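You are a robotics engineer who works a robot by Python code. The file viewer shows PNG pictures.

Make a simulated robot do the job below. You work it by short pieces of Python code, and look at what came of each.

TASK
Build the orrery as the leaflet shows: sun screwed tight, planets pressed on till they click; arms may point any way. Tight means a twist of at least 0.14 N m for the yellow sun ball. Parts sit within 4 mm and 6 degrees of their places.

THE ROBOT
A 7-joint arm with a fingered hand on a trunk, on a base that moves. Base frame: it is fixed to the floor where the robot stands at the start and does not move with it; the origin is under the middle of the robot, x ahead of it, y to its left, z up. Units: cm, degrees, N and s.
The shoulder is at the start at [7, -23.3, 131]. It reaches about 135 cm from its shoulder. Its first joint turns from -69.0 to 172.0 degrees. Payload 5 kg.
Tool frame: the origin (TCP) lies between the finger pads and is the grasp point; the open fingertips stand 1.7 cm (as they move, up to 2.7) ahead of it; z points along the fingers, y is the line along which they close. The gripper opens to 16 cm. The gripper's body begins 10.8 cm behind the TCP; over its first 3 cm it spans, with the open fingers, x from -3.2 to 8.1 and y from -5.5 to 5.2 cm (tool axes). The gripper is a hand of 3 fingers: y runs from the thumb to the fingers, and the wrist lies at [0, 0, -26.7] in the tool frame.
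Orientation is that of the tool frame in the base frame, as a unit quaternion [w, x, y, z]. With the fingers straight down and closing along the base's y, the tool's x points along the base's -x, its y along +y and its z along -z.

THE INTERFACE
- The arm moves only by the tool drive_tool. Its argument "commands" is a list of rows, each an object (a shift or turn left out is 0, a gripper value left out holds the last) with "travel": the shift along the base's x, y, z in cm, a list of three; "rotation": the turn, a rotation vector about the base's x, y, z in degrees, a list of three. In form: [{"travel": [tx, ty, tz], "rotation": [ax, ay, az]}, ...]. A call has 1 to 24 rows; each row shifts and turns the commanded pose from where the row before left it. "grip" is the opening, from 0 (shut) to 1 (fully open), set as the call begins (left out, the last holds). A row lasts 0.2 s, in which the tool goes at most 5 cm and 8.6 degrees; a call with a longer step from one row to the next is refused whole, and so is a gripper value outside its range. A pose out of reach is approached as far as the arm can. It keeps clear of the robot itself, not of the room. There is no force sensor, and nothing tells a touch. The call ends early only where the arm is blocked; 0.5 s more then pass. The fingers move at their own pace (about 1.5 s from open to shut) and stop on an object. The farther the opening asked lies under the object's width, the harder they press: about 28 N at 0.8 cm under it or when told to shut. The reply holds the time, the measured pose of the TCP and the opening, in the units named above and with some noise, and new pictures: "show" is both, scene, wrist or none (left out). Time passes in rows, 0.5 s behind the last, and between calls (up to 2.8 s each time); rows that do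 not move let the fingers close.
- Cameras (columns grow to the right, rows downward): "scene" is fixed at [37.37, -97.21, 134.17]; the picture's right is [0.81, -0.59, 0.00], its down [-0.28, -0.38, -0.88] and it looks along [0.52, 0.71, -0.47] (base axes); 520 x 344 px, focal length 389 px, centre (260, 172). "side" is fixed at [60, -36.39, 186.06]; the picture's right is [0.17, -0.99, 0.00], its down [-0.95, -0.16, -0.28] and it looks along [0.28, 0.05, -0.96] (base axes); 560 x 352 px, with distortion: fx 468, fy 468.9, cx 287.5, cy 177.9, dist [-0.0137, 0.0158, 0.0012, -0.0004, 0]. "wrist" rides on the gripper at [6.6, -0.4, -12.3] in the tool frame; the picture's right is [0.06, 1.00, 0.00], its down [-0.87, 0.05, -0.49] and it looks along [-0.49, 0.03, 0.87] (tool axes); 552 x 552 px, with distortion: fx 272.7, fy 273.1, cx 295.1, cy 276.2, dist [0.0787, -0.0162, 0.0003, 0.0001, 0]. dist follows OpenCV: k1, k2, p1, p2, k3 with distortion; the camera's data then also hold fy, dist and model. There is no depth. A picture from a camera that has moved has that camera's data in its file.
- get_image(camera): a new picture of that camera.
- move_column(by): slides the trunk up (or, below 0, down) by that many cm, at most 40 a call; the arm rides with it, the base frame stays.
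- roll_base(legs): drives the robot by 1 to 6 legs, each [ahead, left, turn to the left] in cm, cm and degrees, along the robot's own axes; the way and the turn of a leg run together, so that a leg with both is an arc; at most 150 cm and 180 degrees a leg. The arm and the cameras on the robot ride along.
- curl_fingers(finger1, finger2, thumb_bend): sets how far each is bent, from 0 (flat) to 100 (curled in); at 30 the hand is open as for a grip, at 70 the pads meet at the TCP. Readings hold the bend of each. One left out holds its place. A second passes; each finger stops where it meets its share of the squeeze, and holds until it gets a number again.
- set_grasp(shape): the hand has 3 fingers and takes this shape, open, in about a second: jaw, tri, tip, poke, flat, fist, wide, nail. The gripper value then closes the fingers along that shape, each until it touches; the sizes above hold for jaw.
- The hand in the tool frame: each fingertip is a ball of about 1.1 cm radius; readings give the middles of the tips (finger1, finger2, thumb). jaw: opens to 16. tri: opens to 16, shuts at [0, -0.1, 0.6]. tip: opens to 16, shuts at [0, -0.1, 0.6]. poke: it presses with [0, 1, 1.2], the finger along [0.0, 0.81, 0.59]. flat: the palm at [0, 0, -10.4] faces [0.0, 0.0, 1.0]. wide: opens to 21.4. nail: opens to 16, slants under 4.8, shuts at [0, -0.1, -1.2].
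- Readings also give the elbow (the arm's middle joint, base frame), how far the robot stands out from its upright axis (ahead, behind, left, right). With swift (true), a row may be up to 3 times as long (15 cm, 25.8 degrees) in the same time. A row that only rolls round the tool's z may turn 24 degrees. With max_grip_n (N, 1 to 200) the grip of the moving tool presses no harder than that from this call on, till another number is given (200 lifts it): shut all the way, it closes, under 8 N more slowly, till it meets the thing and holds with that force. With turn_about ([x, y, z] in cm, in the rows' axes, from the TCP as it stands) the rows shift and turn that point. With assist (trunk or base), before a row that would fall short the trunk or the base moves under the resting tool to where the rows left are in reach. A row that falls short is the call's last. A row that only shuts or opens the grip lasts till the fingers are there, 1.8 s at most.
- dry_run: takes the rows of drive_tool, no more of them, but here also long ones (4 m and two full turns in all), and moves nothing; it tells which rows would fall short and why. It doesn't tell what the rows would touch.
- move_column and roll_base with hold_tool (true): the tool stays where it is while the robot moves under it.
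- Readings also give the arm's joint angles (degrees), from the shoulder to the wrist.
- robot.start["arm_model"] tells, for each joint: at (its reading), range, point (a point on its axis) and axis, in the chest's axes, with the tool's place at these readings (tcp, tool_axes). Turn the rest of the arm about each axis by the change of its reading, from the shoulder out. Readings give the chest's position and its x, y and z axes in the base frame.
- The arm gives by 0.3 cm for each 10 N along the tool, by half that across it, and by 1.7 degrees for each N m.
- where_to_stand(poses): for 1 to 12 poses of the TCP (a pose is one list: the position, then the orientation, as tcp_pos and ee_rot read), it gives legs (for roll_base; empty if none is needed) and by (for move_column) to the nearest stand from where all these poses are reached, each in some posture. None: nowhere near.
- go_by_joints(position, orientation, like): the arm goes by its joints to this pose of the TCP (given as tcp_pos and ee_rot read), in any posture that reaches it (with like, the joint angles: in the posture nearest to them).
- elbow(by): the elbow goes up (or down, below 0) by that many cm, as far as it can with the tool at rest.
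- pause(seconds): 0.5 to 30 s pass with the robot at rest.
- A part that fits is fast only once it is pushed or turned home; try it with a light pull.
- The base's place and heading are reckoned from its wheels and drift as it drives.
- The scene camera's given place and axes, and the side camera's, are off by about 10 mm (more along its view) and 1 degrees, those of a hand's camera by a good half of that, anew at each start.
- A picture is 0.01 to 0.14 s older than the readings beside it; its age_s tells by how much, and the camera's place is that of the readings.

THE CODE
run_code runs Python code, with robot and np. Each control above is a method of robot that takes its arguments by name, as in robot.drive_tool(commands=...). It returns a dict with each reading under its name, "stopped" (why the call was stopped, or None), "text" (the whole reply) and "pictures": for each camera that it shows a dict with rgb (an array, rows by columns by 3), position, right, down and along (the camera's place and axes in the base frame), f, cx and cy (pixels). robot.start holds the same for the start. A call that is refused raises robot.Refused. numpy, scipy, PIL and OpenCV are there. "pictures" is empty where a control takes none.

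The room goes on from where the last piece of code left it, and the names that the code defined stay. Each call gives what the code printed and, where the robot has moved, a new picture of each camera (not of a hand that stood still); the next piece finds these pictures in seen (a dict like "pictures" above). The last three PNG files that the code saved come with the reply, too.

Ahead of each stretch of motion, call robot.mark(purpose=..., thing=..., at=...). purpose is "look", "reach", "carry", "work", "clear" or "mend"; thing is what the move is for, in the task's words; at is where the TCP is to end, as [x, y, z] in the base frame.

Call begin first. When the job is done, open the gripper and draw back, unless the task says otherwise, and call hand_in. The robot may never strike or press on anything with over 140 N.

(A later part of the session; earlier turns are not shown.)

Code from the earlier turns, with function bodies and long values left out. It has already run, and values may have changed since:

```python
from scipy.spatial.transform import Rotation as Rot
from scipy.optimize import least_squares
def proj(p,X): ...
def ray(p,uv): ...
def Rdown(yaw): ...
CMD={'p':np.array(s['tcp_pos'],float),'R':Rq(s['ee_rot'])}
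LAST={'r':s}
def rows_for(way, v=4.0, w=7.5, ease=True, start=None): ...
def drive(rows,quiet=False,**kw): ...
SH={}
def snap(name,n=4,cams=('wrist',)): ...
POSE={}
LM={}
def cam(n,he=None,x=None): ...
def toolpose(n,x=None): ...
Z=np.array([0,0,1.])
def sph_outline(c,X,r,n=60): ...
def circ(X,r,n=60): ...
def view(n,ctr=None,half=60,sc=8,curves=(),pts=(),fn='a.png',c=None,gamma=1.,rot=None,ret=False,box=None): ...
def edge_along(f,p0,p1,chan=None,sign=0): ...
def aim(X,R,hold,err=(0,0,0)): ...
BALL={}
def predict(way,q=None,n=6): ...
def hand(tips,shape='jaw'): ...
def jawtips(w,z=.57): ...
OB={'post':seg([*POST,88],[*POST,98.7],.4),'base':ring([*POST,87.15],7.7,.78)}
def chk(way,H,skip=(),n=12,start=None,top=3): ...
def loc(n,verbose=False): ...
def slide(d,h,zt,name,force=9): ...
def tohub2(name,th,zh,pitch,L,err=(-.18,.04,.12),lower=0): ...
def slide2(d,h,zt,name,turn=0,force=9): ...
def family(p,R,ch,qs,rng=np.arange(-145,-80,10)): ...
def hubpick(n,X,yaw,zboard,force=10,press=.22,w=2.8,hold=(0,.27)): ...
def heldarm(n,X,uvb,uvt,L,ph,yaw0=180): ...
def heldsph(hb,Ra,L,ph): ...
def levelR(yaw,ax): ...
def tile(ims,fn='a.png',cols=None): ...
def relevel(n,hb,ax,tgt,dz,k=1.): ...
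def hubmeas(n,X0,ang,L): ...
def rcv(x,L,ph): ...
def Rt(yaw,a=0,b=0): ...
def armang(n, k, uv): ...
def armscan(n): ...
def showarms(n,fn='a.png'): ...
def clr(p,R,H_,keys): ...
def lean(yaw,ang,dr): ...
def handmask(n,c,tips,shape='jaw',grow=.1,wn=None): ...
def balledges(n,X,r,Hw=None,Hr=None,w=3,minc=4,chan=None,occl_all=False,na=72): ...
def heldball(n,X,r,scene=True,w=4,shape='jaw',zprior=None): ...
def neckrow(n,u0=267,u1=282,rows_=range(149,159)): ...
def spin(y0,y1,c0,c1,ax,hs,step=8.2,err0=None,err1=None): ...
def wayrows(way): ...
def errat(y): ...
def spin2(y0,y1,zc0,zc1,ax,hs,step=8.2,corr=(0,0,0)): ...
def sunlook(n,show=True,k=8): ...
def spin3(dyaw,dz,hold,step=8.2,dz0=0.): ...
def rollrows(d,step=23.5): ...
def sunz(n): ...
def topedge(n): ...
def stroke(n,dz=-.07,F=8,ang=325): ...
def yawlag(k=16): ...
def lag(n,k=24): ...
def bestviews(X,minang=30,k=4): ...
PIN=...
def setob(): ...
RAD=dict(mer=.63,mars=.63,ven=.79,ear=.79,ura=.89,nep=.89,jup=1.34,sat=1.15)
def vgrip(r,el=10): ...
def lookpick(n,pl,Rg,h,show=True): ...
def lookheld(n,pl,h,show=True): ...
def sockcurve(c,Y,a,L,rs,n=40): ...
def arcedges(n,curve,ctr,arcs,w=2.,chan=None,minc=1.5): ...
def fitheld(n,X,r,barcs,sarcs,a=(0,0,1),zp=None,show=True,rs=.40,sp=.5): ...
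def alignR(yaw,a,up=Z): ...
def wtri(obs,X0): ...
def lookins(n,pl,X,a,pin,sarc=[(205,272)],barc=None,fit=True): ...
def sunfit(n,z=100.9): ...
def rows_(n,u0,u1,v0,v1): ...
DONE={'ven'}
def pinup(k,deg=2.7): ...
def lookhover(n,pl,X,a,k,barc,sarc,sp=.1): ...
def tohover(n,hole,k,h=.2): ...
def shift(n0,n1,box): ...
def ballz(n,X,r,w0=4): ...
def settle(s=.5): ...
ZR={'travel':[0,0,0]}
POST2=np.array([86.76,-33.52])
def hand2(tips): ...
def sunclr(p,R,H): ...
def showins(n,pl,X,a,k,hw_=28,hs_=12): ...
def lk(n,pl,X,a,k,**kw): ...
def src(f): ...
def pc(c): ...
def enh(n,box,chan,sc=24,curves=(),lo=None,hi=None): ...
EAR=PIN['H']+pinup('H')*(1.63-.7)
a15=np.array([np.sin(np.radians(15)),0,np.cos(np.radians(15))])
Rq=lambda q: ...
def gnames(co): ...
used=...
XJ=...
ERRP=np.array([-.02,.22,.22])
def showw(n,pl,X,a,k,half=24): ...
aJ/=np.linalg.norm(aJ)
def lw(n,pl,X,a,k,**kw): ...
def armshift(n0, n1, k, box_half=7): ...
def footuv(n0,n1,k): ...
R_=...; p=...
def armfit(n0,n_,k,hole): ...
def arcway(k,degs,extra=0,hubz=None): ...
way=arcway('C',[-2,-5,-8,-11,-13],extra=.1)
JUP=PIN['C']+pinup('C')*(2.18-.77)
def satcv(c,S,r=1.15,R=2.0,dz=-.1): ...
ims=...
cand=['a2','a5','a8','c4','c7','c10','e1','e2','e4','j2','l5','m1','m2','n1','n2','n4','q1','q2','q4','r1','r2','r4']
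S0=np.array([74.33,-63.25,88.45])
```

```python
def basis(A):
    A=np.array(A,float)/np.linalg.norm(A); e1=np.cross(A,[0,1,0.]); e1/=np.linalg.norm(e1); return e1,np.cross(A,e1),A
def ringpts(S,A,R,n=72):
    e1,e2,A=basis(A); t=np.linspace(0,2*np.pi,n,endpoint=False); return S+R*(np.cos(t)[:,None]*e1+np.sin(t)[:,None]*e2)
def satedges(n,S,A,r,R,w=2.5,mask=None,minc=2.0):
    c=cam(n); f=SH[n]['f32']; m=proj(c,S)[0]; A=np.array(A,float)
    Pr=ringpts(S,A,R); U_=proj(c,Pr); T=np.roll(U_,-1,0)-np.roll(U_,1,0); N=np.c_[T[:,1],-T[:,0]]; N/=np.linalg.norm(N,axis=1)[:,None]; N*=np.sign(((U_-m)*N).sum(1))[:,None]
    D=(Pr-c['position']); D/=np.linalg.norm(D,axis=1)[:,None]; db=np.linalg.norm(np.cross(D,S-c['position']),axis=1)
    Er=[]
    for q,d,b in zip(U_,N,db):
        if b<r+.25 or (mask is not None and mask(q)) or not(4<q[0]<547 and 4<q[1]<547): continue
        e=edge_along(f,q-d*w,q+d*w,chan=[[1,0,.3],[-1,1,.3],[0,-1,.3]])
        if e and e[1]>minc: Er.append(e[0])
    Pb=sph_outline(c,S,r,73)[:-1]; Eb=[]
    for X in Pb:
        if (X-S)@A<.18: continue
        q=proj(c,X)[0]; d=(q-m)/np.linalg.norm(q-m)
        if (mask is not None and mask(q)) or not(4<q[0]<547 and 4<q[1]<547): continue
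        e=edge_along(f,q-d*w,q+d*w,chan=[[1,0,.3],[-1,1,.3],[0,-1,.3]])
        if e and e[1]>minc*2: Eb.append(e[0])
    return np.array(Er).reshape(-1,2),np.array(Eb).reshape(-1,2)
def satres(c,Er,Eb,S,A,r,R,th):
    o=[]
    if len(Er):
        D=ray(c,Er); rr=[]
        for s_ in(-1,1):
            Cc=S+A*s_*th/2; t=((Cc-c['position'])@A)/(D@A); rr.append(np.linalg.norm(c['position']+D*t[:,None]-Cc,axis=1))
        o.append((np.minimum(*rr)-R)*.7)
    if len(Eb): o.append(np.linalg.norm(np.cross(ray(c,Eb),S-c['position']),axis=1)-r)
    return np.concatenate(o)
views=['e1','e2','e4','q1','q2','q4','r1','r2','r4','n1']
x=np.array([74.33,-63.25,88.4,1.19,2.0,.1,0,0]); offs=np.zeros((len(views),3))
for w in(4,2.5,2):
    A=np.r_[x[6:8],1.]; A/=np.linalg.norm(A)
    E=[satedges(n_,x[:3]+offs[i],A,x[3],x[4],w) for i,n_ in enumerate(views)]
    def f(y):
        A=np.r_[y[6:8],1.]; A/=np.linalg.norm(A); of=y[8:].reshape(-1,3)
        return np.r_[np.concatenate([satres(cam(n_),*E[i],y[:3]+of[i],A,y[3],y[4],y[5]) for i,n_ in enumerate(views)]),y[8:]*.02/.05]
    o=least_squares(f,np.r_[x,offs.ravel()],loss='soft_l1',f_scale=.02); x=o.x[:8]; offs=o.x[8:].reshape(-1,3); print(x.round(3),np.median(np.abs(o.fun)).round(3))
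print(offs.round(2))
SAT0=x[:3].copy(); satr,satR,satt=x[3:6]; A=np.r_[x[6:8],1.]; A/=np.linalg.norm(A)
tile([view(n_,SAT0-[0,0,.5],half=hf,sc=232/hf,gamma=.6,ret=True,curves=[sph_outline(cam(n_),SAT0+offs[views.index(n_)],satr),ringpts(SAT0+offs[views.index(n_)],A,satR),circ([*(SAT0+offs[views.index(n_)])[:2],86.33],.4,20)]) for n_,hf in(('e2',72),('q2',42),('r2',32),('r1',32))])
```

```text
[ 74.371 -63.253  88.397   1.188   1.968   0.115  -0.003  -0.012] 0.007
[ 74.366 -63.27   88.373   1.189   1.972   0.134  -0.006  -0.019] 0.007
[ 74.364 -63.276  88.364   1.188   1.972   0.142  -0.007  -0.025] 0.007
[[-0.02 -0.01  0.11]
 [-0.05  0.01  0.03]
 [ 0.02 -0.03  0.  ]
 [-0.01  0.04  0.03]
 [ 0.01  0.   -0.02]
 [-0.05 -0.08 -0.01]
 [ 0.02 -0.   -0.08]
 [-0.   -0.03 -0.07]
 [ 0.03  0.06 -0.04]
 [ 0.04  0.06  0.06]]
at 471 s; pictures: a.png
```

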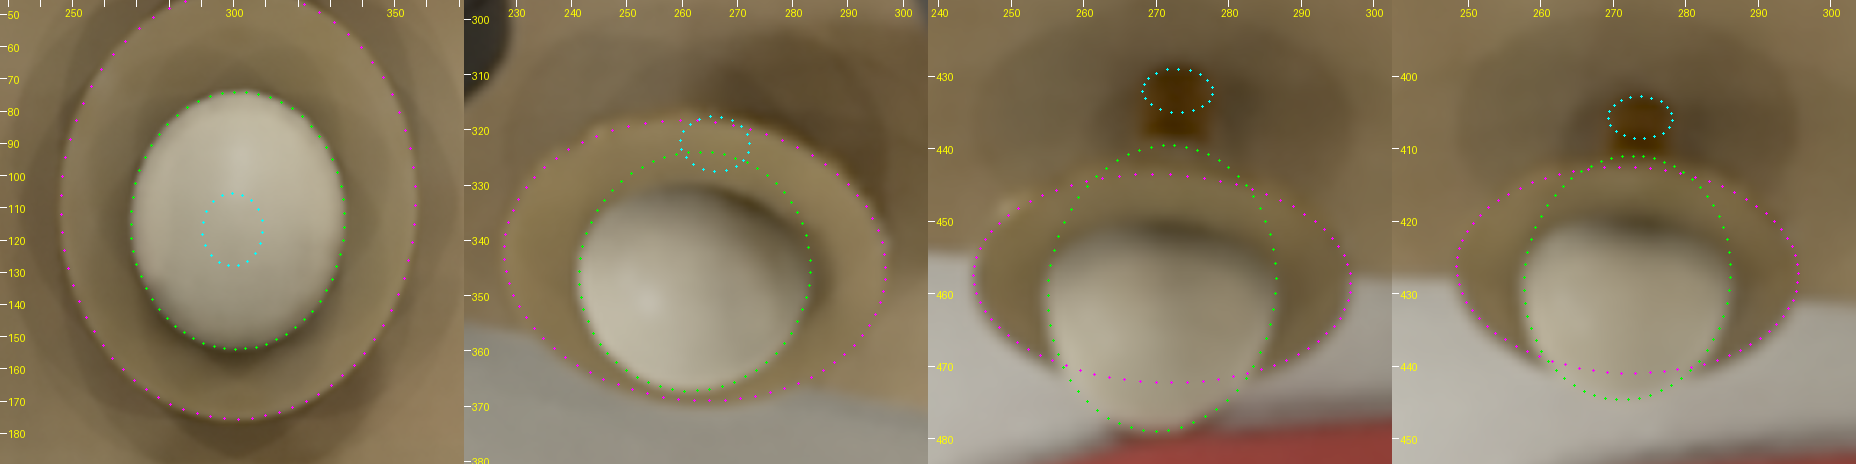

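```python
RAD['sat']=1.19
hS,tS,wS=vgrip(1.97,el=3); print(hS,tS,wS); hS=np.array([.02,.13,.72])
OB['sat']=np.r_[[[*SAT0,1.19]],np.c_[ringpts(SAT0,Z,1.9,24),np.full(24,.08)]]
Rg=Rdown(-3); ERRP=np.array([-.08,.2,.28])
ph=aim(SAT0+[0,0,2.6],Rg,hS,ERRP)
w0=arcway('C',[3.5,6.5],extra=-.08); P1,R1=w0[-1]
w1=[(P1+Z*.7,R1),(P1+[0,-.1,2.2],R1)]
w2=[(P1+[-.5,-3,5.2],R1),(np.array([90.5,-40,106.]),alignR(4,(a15+Z*.5))),(np.array([82,-54,102.]),alignR(0,(a15*.4+Z))),(np.array([75.5,-62,96.]),Rg),(ph+[0,0,1.6],Rg),(ph,Rg)]
Hh=hand(jawtips(wS+1.3))
chk([(p_+ERRP,R__) for p_,R__ in w0+w1+w2+[(ph-Z*2.6,Rg)]],Hh,top=4); predict(w1+w2)
```

```text
[0.    0.121 0.711] [[1.5, np.float64(2.794784953668415), 0.57], [-1.5, np.float64(2.794784953668415), 0.57], [0, np.float64(-2.944784953668415), 0.49]] 3.43956990733683
 -> [ 94.  -26.3 100.7] [('jup', 0.73), ('risC', 2.77), ('sun', 3.56), ('ven', 5.6)]
 -> [ 94.2 -26.  100.1] [('jup', 0.87), ('risC', 2.5), ('sun', 3.98), ('neck', 6.1)]
 -> [ 94.2 -26.  100.8] [('jup', 0.93), ('risC', 2.53), ('sun', 4.3), ('armC', 6.25)]
 -> [ 94.2 -26.1 102.3] [('jup', 1.11), ('risC', 2.91), ('sun', 4.61), ('neck', 6.68)]
 -> [ 93.7 -29.  105.3] [('jup', 1.61), ('risC', 3.84), ('sun', 5.2), ('ven', 7.13)]
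 -> [ 90.4 -39.8 106.3] [('sun', 2.07), ('jup', 3.67), ('ven', 4.21), ('neck', 4.96)]
 -> [ 81.9 -53.8 102.3] [('sun', 2.96), ('ven', 3.73), ('risG', 5.27), ('neck', 5.65)]
 -> [ 75.4 -61.8  96.3] [('sat', 5.37), ('nep', 6.95), ('ura', 7.67), ('mars', 9.76)]
 -> [ 74.4 -63.4  93.3] [('sat', 3.36), ('nep', 5.26), ('ura', 6.88), ('mars', 15.79)]
 -> [ 74.4 -63.4  91.7] [('sat', 2.07), ('nep', 4.36), ('ura', 5.9), ('mars', 17.27)]
 -> [ 74.4 -63.4  89.1] [('sat', 0.54), ('nep', 3.59), ('ura', 4.49), ('mars', 17.4)]
[ 94.3 -26.2 100.5] 8 q [ 108.   38. -116.   88.  -63.    6.   44.] err 0.0 shelf 7.7
[ 94.3 -26.3 102. ] 8 q [ 109.   38. -115.   88.  -64.    6.   43.] err 0.0 shelf 7.5
[ 93.8 -29.2 105. ] 8 q [ 111.   40. -115.   89.  -65.    8.   41.] err 0.0 shelf 7.0
[ 90.5 -40.  106. ] 4 q [ 115.   45. -119.   86.  -72.   12.   37.] err 0.0 shelf 5.4
[ 82. -54. 102.] 0 q [ 116.   56. -123.   88.  -76.   13.   31.] err 0.0 shelf 5.8
[ 75.5 -62.   96. ] -3 q [ 115.   62. -126.   89.  -76.   12.   27.] err 0.0 shelf 7.6
[ 74.5 -63.6  93. ] -3 q [ 113.   64. -127.   89.  -74.   10.   26.] err 0.0 shelf 10.0
[ 74.5 -63.6  91.4] -3 q [ 112.   63. -127.   88.  -73.   10.   26.] err 0.0 shelf 10.3
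at 471 s; pictures: none, as the robot has not moved
```

```python
w2[1]=(np.array([91.8,-40,106.3]),w2[1][1])
robot.mark(purpose='clear',thing='Jupiter',at=[float(x) for x in w1[-1][0]])
drive(wayrows(w0),quiet=True)
drive([ZR,ZR]+wayrows(w1),grip=float((wS+1.3)/16),max_grip_n=3,quiet=True)
robot.mark(purpose='reach',thing='Saturn',at=[float(x) for x in ph])
drive(rows_for(w2,v=4.2)+[ZR])
snap('t1',12,('wrist',)); snap('t1',24,('scene','side')); loc('t1')
def fitsat(n,X,a,sp=.02,show=True,ws=(4,2.5,2),zp=None):
    p,R_=toolpose(n); c=cam(n); X=np.array(X,float); a=np.array(a,float); a0=a.copy()
    Hh=hand(SH[n]['r']['fingertips']); Hw=p+R_.apply(Hh[:,:3])
    def mask(q):
        D=ray(c,np.atleast_2d(q))[0]; return (np.linalg.norm(np.cross(D,Hw-c['position']),axis=1)-Hh[:,3]).min()<.12
    for w in ws:
        Er,Eb=satedges(n,p+R_.apply(X),-R_.apply(a),satr,satR,w,mask)
        def f(y):
            A=-R_.apply([y[3],y[4],np.sqrt(1-y[3]**2-y[4]**2)])
            return np.r_[satres(c,Er,Eb,p+R_.apply(y[:3]),A,satr,satR,satt),(y[3:5]-a0[:2])*.01/sp,[] if zp is None else [(y[2]-zp[0])*.01/zp[1]]]
        o=least_squares(f,np.r_[X,a[:2]],loss='soft_l1',f_scale=.012); X=o.x[:3]; a=np.r_[o.x[3:5],np.sqrt(1-o.x[3]**2-o.x[4]**2)]
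    Y=p+R_.apply(X); A=R_.apply(a)
    print(n,'centre',X.round(3),'axis',a.round(3),'hole',(X+a*2.03).round(3),'world',Y.round(3),'down',A.round(3),'n',len(Er),len(Eb),'err',np.median(np.abs(o.fun)).round(3))
    if show:
        cs=cam(n+'_scene')
        tile([view(n,Y,half=56,sc=8,gamma=.6,ret=True,curves=[sph_outline(c,Y,satr),ringpts(Y,A,satR),Er,Eb]),view(n+'_scene',Y+A*.6,half=20,sc=22,gamma=.7,ret=True,curves=[sph_outline(cs,Y,satr),ringpts(Y,A,satR),ringpts(Y+A*2.03,A,.4,20)])])
    return X,a
p,R_=toolpose('t1'); XS,aS=fitsat('t1',R_.inv().apply(SAT0-p),R_.inv().apply(-Z),sp=.2)
print('centre - hold',p+R_.apply(XS)-(p+R_.apply(hS)), SAT0-(p+R_.apply(hS)))
```

```text
t 477.7 cmd [ 74.46 -63.61  91.4 ] tcp [74.34, -63.38, 91.61] err [-0.12  0.23  0.21] rot err [ 0.11 -0.12  0.25] yaw -2.7 grip 4.75 jaw
   q [112.7, 63.5, -127.2, 89.0, -73.2, 9.9, 26.5] tips [[1.46, 3.49, 0.62], [-1.58, 3.37, 0.57], [0.06, -3.55, 0.47]] bend [58.0, 58.0, 58.0] chest [0.48, -0.83, 130.8]
Traceback (most recent call last):
  File "code315", line 8, in <module>
    snap('t1',12,('wrist',)); snap('t1',24,('scene','side')); loc('t1')
                                                              ~~~^^^^^^
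  File "code42", line 8, in loc
    c1=matchall(n); c2=ballobs(n)
  File "code11", line 64, in matchall
    m=match(k,n,c,rad,cref=cr[ref]); OBS.pop((n,k),None)
  File "code11", line 26, in match
    e1,e2=basis(nr); st=hs/14; m=int(rad/st)+1
    ^^^^^
ValueError: too many values to unpack (expected 2)
at 478 s; pictures: scene, wrist, side
```

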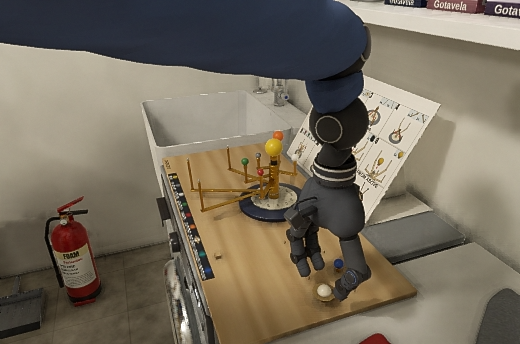

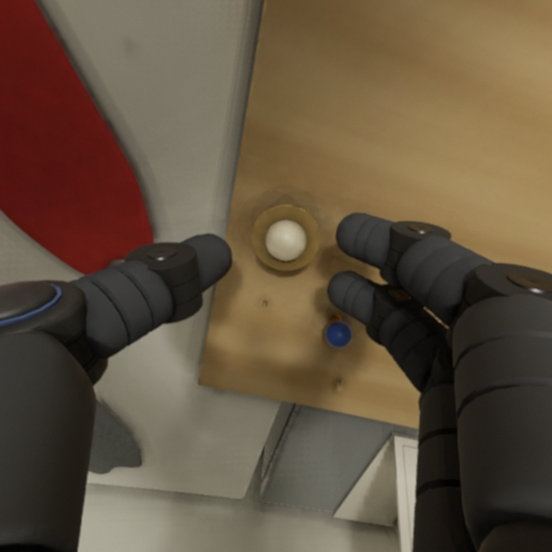

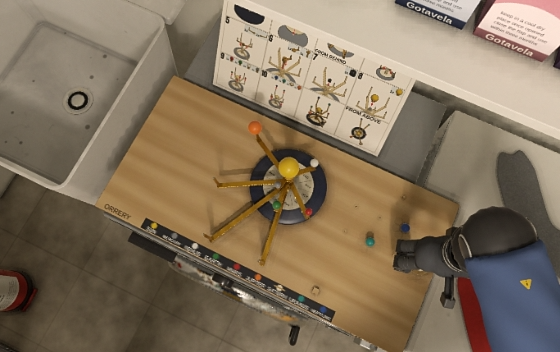

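```python
def basis(A):
    A=np.array(A,float)/np.linalg.norm(A); e1=np.cross(A,[0,1,0.] if abs(A[1])<.9 else [1,0,0.]); e1/=np.linalg.norm(e1); return e1,np.cross(A,e1)
def ringpts(S,A,R,n=72):
    e1,e2=basis(A); t=np.linspace(0,2*np.pi,n,endpoint=False); return S+R*(np.cos(t)[:,None]*e1+np.sin(t)[:,None]*e2)
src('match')
print([nm for nm in ('satcv','satedges','satres','ringpts','armfit','footuv','armshift','arcway','showw','lw','enh','pc','gnames','views','offs','E','A','x','o','f','w','out','inw','ow','tg','way','cand','used','dd','d','Y','p') if nm in used])
loc('t1')
def fitsat(n,X,a,sp=.02,show=True,ws=(4,2.5,2),zp=None):
    p,R_=toolpose(n); c=cam(n); X=np.array(X,float); a=np.array(a,float); a0=a.copy()
    Hh=hand(SH[n]['r']['fingertips']); Hw=p+R_.apply(Hh[:,:3])
    def mask(q):
        D=ray(c,np.atleast_2d(q))[0]; return (np.linalg.norm(np.cross(D,Hw-c['position']),axis=1)-Hh[:,3]).min()<.12
    for w in ws:
        Er,Eb=satedges(n,p+R_.apply(X),-R_.apply(a),satr,satR,w,mask)
        def f(y):
            A=-R_.apply([y[3],y[4],np.sqrt(1-y[3]**2-y[4]**2)])
            return np.r_[satres(c,Er,Eb,p+R_.apply(y[:3]),A,satr,satR,satt),(y[3:5]-a0[:2])*.01/sp,[] if zp is None else [(y[2]-zp[0])*.01/zp[1]]]
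        o=least_squares(f,np.r_[X,a[:2]],loss='soft_l1',f_scale=.012); X=o.x[:3]; a=np.r_[o.x[3:5],np.sqrt(1-o.x[3]**2-o.x[4]**2)]
    Y=p+R_.apply(X); A=R_.apply(a)
    print(n,'centre',X.round(3),'axis',a.round(3),'hole',(X+a*2.03).round(3),'world',Y.round(3),'down',A.round(3),'n',len(Er),len(Eb),'err',np.median(np.abs(o.fun)).round(3))
    if show:
        cs=cam(n+'_scene')
        tile([view(n,Y,half=56,sc=8,gamma=.6,ret=True,curves=[sph_outline(c,Y,satr),ringpts(Y,A,satR),Er,Eb]),view(n+'_scene',Y+A*.6,half=20,sc=22,gamma=.7,ret=True,curves=[sph_outline(cs,Y,satr),ringpts(Y,A,satR),ringpts(Y+A*2.03,A,.4,20)])])
    return X,a
p,R_=toolpose('t1'); XS,aS=fitsat('t1',R_.inv().apply(SAT0-p),R_.inv().apply(-Z),sp=.2)
print('centre - hold',p+R_.apply(XS)-(p+R_.apply(hS)), SAT0-(p+R_.apply(hS)))
```

```text
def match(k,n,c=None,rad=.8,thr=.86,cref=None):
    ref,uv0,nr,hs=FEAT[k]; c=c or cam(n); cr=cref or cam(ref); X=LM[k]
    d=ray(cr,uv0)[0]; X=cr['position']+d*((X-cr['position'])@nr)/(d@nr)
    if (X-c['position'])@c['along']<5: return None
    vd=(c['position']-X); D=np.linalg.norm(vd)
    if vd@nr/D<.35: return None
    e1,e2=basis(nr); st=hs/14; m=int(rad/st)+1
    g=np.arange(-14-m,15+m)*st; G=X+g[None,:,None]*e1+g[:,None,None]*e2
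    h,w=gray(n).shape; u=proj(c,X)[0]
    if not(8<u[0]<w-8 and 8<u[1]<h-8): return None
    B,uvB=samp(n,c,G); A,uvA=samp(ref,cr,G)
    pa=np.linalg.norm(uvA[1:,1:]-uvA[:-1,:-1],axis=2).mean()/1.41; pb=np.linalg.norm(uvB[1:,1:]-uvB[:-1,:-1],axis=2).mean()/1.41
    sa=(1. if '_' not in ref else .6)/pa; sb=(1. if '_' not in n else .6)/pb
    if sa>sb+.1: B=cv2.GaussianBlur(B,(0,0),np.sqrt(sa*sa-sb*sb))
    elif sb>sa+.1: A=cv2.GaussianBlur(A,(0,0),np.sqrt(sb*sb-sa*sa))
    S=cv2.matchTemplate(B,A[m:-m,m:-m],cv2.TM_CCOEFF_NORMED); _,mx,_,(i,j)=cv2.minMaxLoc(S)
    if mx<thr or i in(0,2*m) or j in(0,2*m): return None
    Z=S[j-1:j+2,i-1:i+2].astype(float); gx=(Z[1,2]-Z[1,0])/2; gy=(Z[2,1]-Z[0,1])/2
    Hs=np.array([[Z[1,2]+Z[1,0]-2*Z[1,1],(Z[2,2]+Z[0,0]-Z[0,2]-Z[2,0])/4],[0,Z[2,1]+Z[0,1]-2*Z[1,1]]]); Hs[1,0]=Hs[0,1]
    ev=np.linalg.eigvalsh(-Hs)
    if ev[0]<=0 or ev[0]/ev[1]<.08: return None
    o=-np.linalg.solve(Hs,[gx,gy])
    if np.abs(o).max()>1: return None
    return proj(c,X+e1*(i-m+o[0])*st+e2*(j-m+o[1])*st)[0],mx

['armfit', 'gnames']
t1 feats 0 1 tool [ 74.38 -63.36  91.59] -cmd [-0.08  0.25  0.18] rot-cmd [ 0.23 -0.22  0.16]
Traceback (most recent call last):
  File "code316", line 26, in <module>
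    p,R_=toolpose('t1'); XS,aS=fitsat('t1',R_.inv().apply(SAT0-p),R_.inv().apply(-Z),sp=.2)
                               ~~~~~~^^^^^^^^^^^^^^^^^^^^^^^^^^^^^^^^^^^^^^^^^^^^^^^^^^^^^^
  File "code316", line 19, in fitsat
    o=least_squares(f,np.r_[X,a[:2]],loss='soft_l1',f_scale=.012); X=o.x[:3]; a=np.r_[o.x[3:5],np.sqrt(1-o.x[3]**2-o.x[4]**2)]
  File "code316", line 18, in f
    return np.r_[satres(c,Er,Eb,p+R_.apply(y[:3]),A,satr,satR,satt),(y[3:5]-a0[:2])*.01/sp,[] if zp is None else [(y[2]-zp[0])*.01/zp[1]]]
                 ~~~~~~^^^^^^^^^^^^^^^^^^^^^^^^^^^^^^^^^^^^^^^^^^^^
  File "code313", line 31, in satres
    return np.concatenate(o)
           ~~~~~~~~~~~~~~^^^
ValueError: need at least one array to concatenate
at 478 s; pictures: none, as the robot has not moved
```

```python
def fitsat(n,X,a,sp=.02,show=True,ws=(4,2.5,2),zp=None):
    p,R_=toolpose(n); c=cam(n); X=np.array(X,float); a=np.array(a,float); a0=a.copy()
    Hh=hand2(SH[n]['r']['fingertips']); Hw=p+R_.apply(Hh[:,:3])
    def mask(q):
        D=ray(c,np.atleast_2d(q))[0]; return (np.linalg.norm(np.cross(D,Hw-c['position']),axis=1)-Hh[:,3]).min()<.22
    for w in ws:
        Er,Eb=satedges(n,p+R_.apply(X),-R_.apply(a),satr,satR,w,mask)
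        def f(y):
            A=-R_.apply([y[3],y[4],np.sqrt(1-y[3]**2-y[4]**2)])
            return np.r_[satres(c,Er,Eb,p+R_.apply(y[:3]),A,satr,satR,satt),(y[3:5]-a0[:2])*.01/sp,[] if zp is None else [(y[2]-zp[0])*.01/zp[1]]]
        o=least_squares(f,np.r_[X,a[:2]],loss='soft_l1',f_scale=.012); X=o.x[:3]; a=np.r_[o.x[3:5],np.sqrt(1-o.x[3]**2-o.x[4]**2)]
    Y=p+R_.apply(X); A=R_.apply(a)
    print(n,'centre',X.round(3),'axis',a.round(3),'hole',(X+a*2.03).round(3),'world',Y.round(3),'down',A.round(3),'n',len(Er),len(Eb),'err',np.median(np.abs(o.fun)).round(3))
    if show:
        cs=cam(n+'_scene')
        tile([view(n,Y,half=56,sc=8,gamma=.6,ret=True,curves=[sph_outline(c,Y,satr),ringpts(Y,A,satR),Er,Eb]),view(n+'_scene',Y+A*.6,half=20,sc=22,gamma=.7,ret=True,curves=[sph_outline(cs,Y,satr),ringpts(Y,A,satR),ringpts(Y+A*2.03,A,.4,20)])])
    return X,a
p,R_=toolpose('t1'); XS,aS=fitsat('t1',R_.inv().apply(SAT0-p),R_.inv().apply(-Z),sp=.2)
print('centre - hold',p+R_.apply(XS)-(p+R_.apply(hS)), SAT0-(p+R_.apply(hS)))
def pc2(c): return [sph_outline(c,JUP,1.35,30),sph_outline(c,EAR,.79,24)]+[circ(PIN[k],.13,8) for k in 'FDA']
tile([view('t1_scene',box=(180,125,310,220),sc=9,gamma=.8,ret=True,curves=pc2(cam('t1_scene'))),view('t1_side',box=(195,115,325,270),sc=5.5,gamma=.8,ret=True,curves=pc2(cam('t1_side')))],fn='b.png')
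```

```text
t1 centre [-0.04   0.112  3.389] axis [-0.015  0.009  1.   ] hole [-0.071  0.13   5.419] world [ 74.438 -63.234  88.197] down [ 0.019  0.012 -1.   ] n 68 31 err 0.007
centre - hold [ 0.07  -0.01  -2.669] [-0.004 -0.051 -2.502]
at 478 s; pictures: a.png, b.png
```

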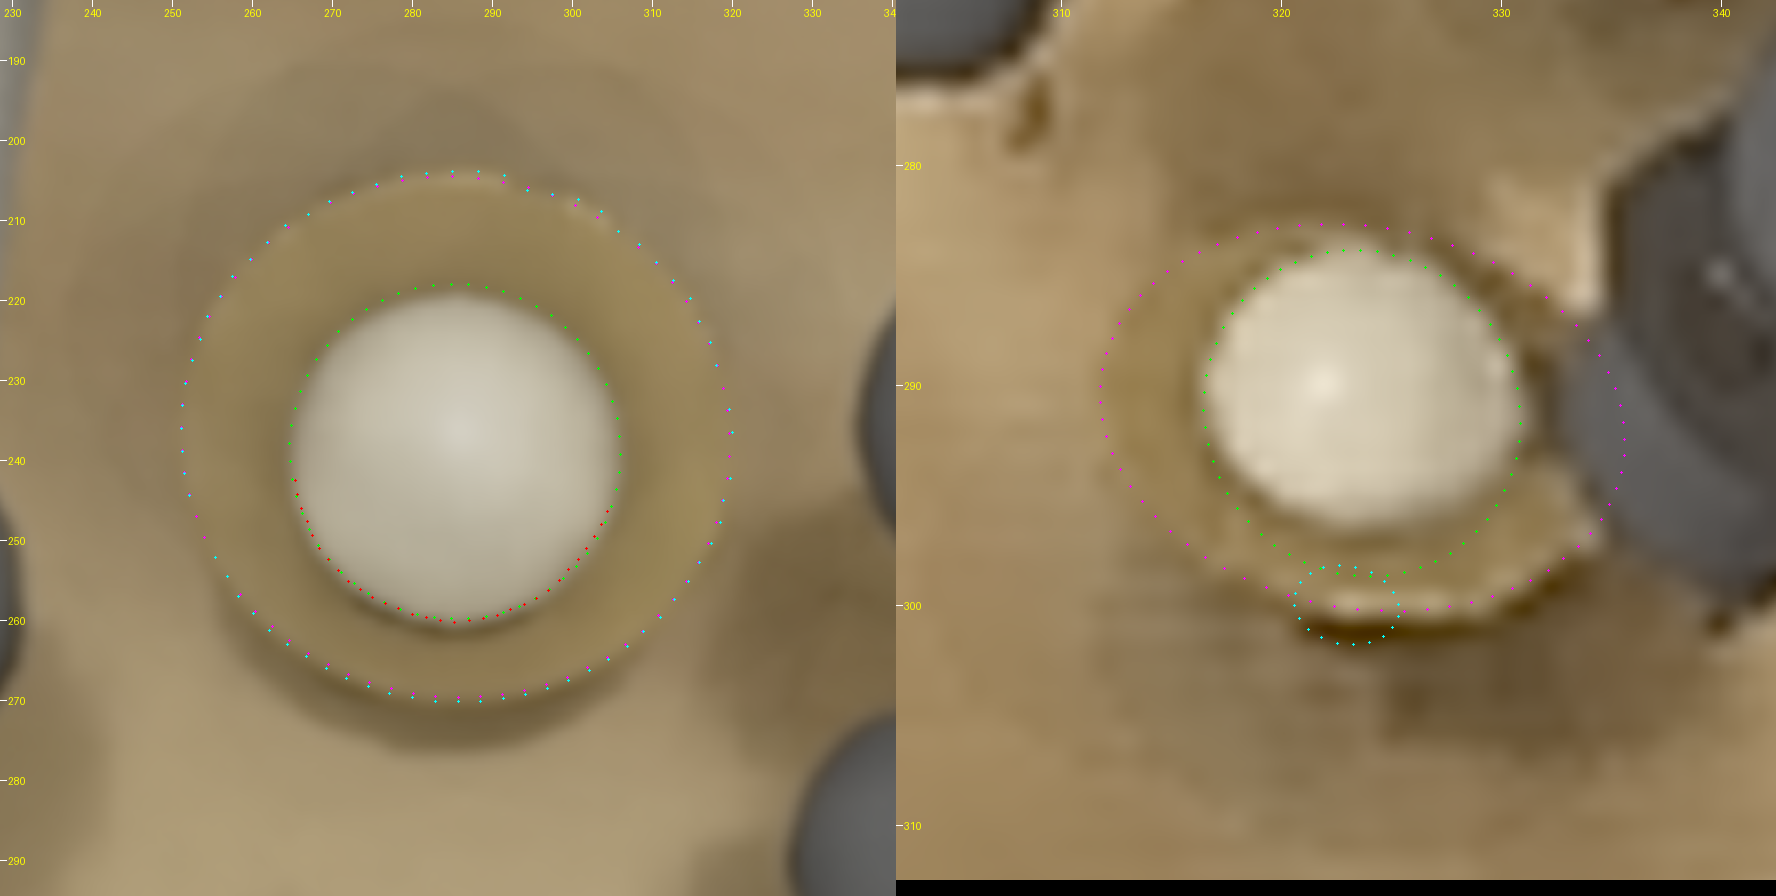

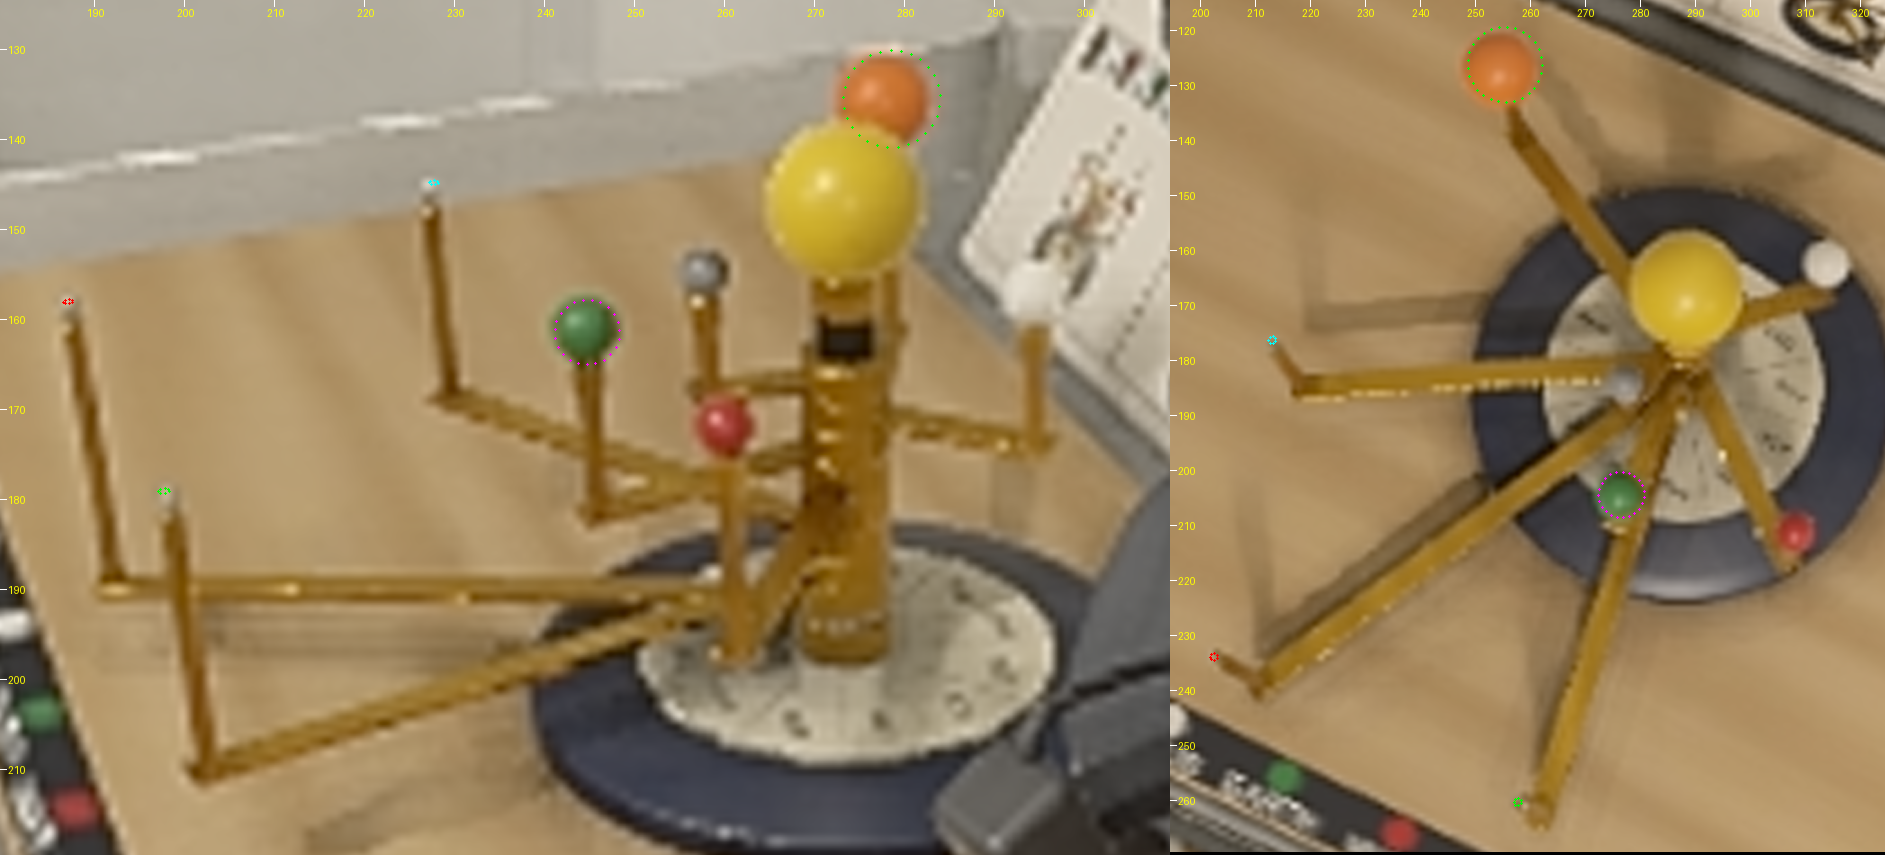

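```python
dd=np.array([.02,-.03,-2.55])
drive(wayrows([(CMD['p']+dd*[.6,.6,.35],Rg),(CMD['p']+dd*[1,1,.75],Rg),(CMD['p']+dd,Rg)])+[ZR,ZR])
snap('t2',12,('wrist',)); snap('t2',24,('scene',)); loc('t2')
p,R_=toolpose('t2'); XS,aS=fitsat('t2',R_.inv().apply(SAT0-p),R_.inv().apply(-Z),sp=.2)
print('centre - hold',p+R_.apply(XS)-(p+R_.apply(hS)), SAT0-(p+R_.apply(hS)))
```

```text
t 478.9 cmd [ 74.48 -63.64  88.85] tcp [74.6, -63.47, 88.93] err [0.12 0.17 0.08] rot err [ 0.11 -0.12  0.25] yaw -2.7 grip 4.75 jaw
   q [110.1, 63.1, -127.5, 88.2, -70.6, 9.2, 26.7] tips [[1.46, 3.49, 0.62], [-1.58, 3.37, 0.57], [0.06, -3.55, 0.47]] bend [58.0, 58.0, 58.0] chest [0.58, -0.78, 131.27]
t2 feats 0 1 tool [ 74.56 -63.36  88.99] -cmd [0.09 0.28 0.13] rot-cmd [ 0.18 -0.24  0.24]
t2 centre [0.17  0.107 0.708] axis [ 0.   -0.01  1.  ] hole [0.171 0.086 2.738] world [ 74.401 -63.242  88.279] down [ 0.003 -0.007 -1.   ] n 71 32 err 0.007
centre - hold [-0.151 -0.016  0.011] [-0.188 -0.049  0.096]
at 479 s; pictures: scene, wrist, side, a.png
```

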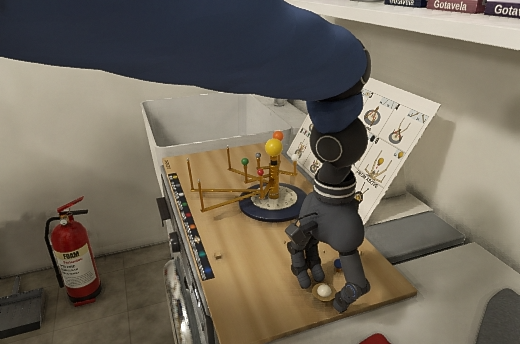

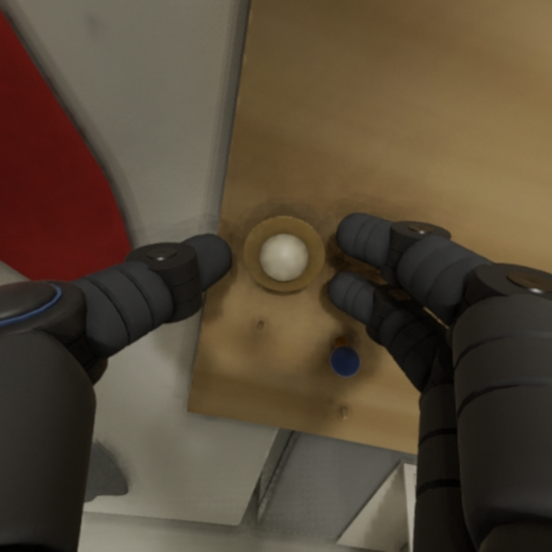

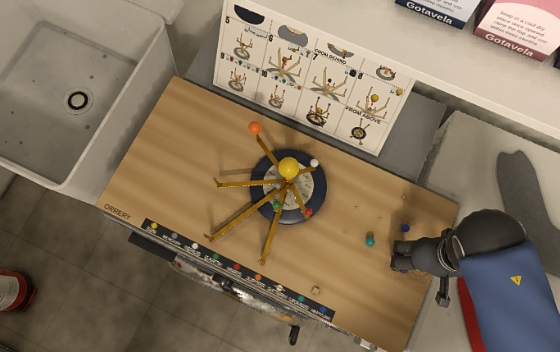

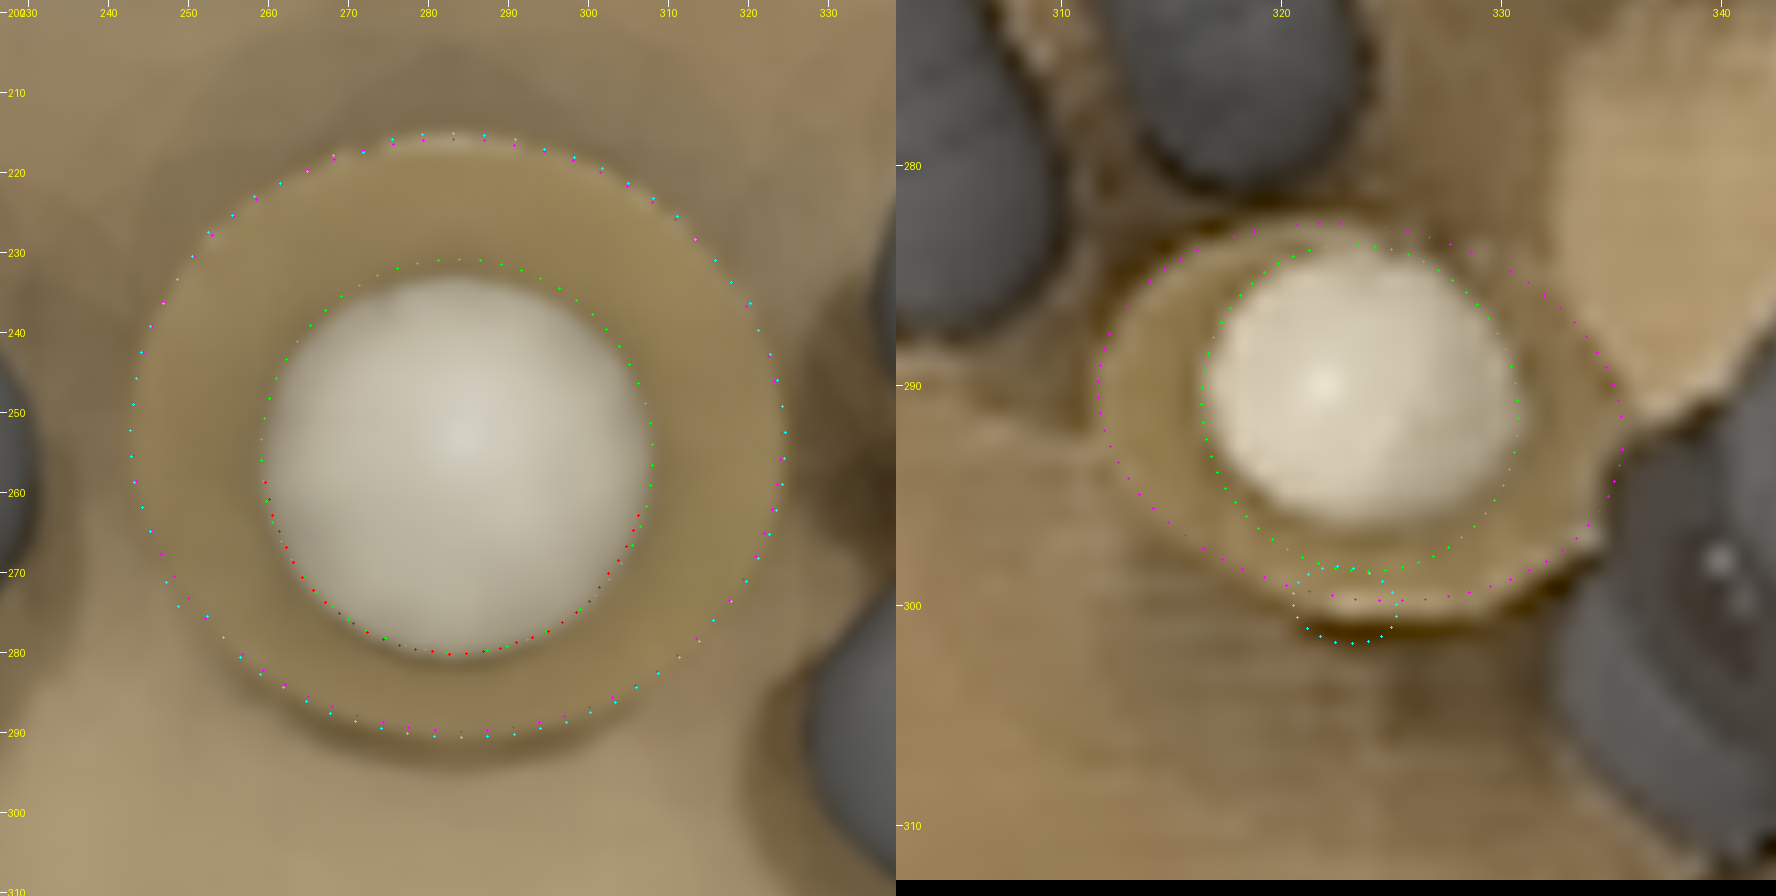

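```python
drive([{'travel':[-.13,-.01,.03]},ZR],quiet=True)
drive([ZR],grip=.25/16,max_grip_n=3)
snap('t3',12,('wrist',)); snap('t3',24,('scene',)); loc('t3')
XS,aS=fitsat('t3',[.03,.11,.73],[0,0,1],sp=.2)
```

```text
t 480.7 cmd [ 74.35 -63.65  88.88] tcp [74.28, -63.51, 89.07] err [-0.07  0.14  0.19] rot err [ 0.11 -0.12  0.25] yaw -2.7 grip 3.25 jaw
   q [110.2, 63.2, -127.5, 88.3, -70.6, 9.2, 26.6] tips [[1.45, 2.81, 0.62], [-1.46, 2.81, 0.62], [0.03, -2.61, 0.49]] bend [61.0, 62.0, 62.0] chest [0.58, -0.79, 131.27]
t3 feats 0 1 tool [ 74.33 -63.46  89.26] -cmd [-0.01  0.18  0.37] rot-cmd [ 0.19 -0.14  0.13]
t3 centre [0.044 0.334 0.721] axis [-0.005 -0.064  0.998] hole [0.034 0.204 2.747] world [ 74.307 -63.124  88.536] down [ 0.004 -0.061 -0.998] n 43 32 err 0.007
at 481 s; pictures: scene, wrist, side, a.png
```

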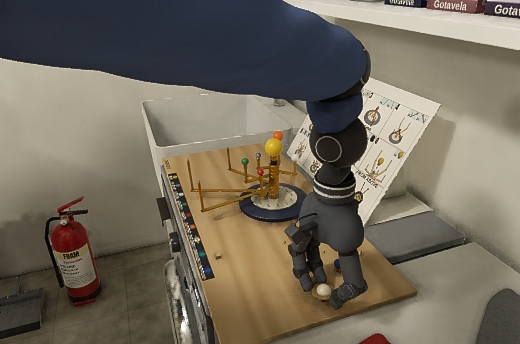

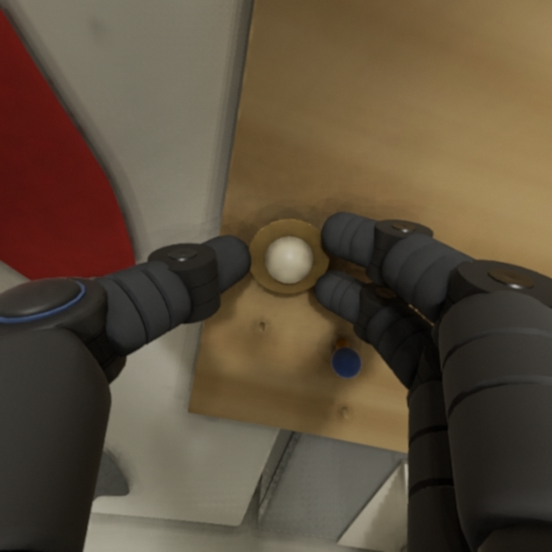

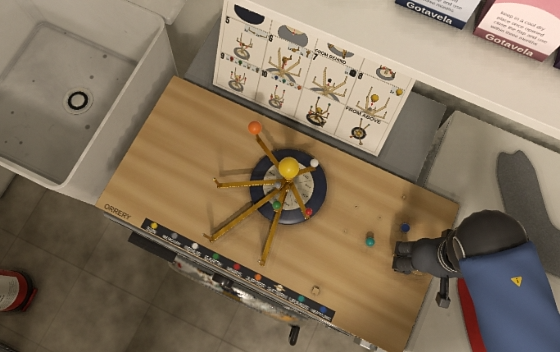

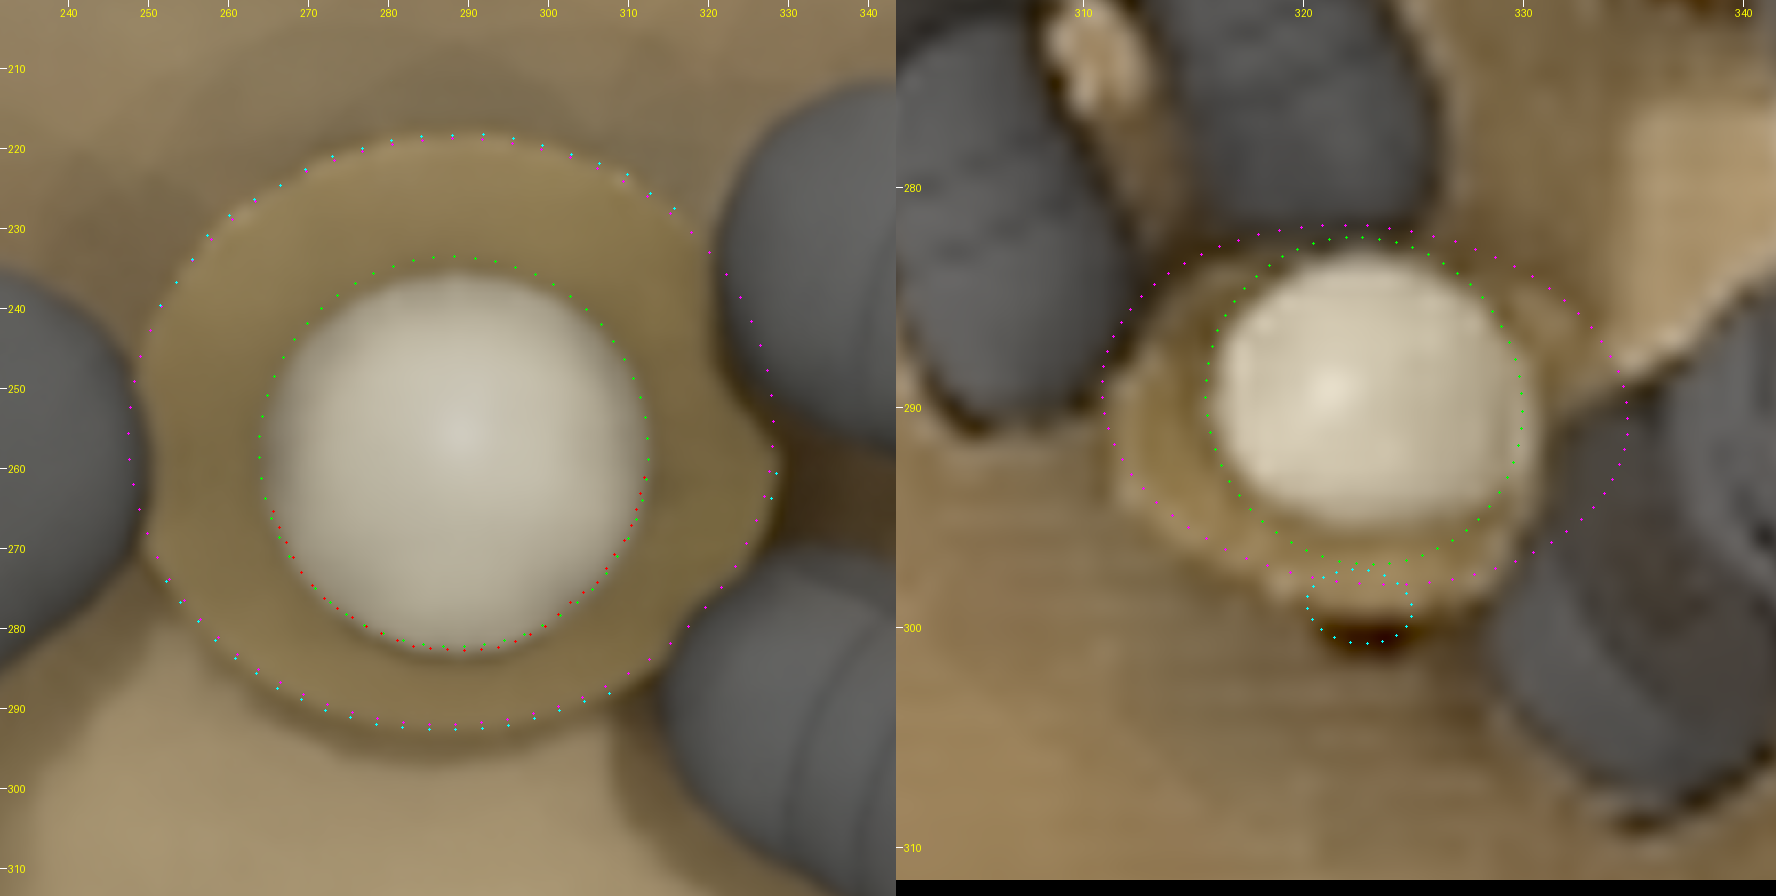

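```python
BALL.pop('sat',None); OB.pop('sat',None)
robot.mark(purpose='carry',thing='Saturn',at=[float(x) for x in PIN['F']+[0,0,2.5]])
drive([{'travel':[0,y,z]} for y,z in((.02,.4),(.02,.8),(0,1.2),(0,1.0))]+[ZR,ZR])
snap('t4',14,('wrist',)); snap('t4',24,('scene',)); loc('t4')
XS,aS=fitsat('t4',XS,aS,sp=.2)
```

```text
t 482.0 cmd [ 74.35 -63.61  92.28] tcp [74.4, -63.5, 92.54] err [0.05 0.11 0.26] rot err [ 0.22 -0.24  0.25] yaw -2.8 grip 3.25 jaw
   q [112.5, 63.8, -126.3, 89.1, -74.0, 9.7, 26.4] tips [[1.45, 2.81, 0.62], [-1.49, 2.72, 0.6], [0.03, -2.61, 0.49]] bend [61.0, 62.0, 62.0] chest [0.57, -0.78, 131.26]
t4 feats 0 1 tool [ 74.4  -63.38  92.5 ] -cmd [0.06 0.23 0.22] rot-cmd [ 0.1  -0.2   0.22]
t4 centre [-0.101  0.333  0.992] axis [ 0.014 -0.096  0.995] hole [-0.074  0.137  3.012] world [ 74.525 -63.049  91.512] down [-0.015 -0.094 -0.995] n 38 32 err 0.007
at 482 s; pictures: scene, wrist, side, a.png
```

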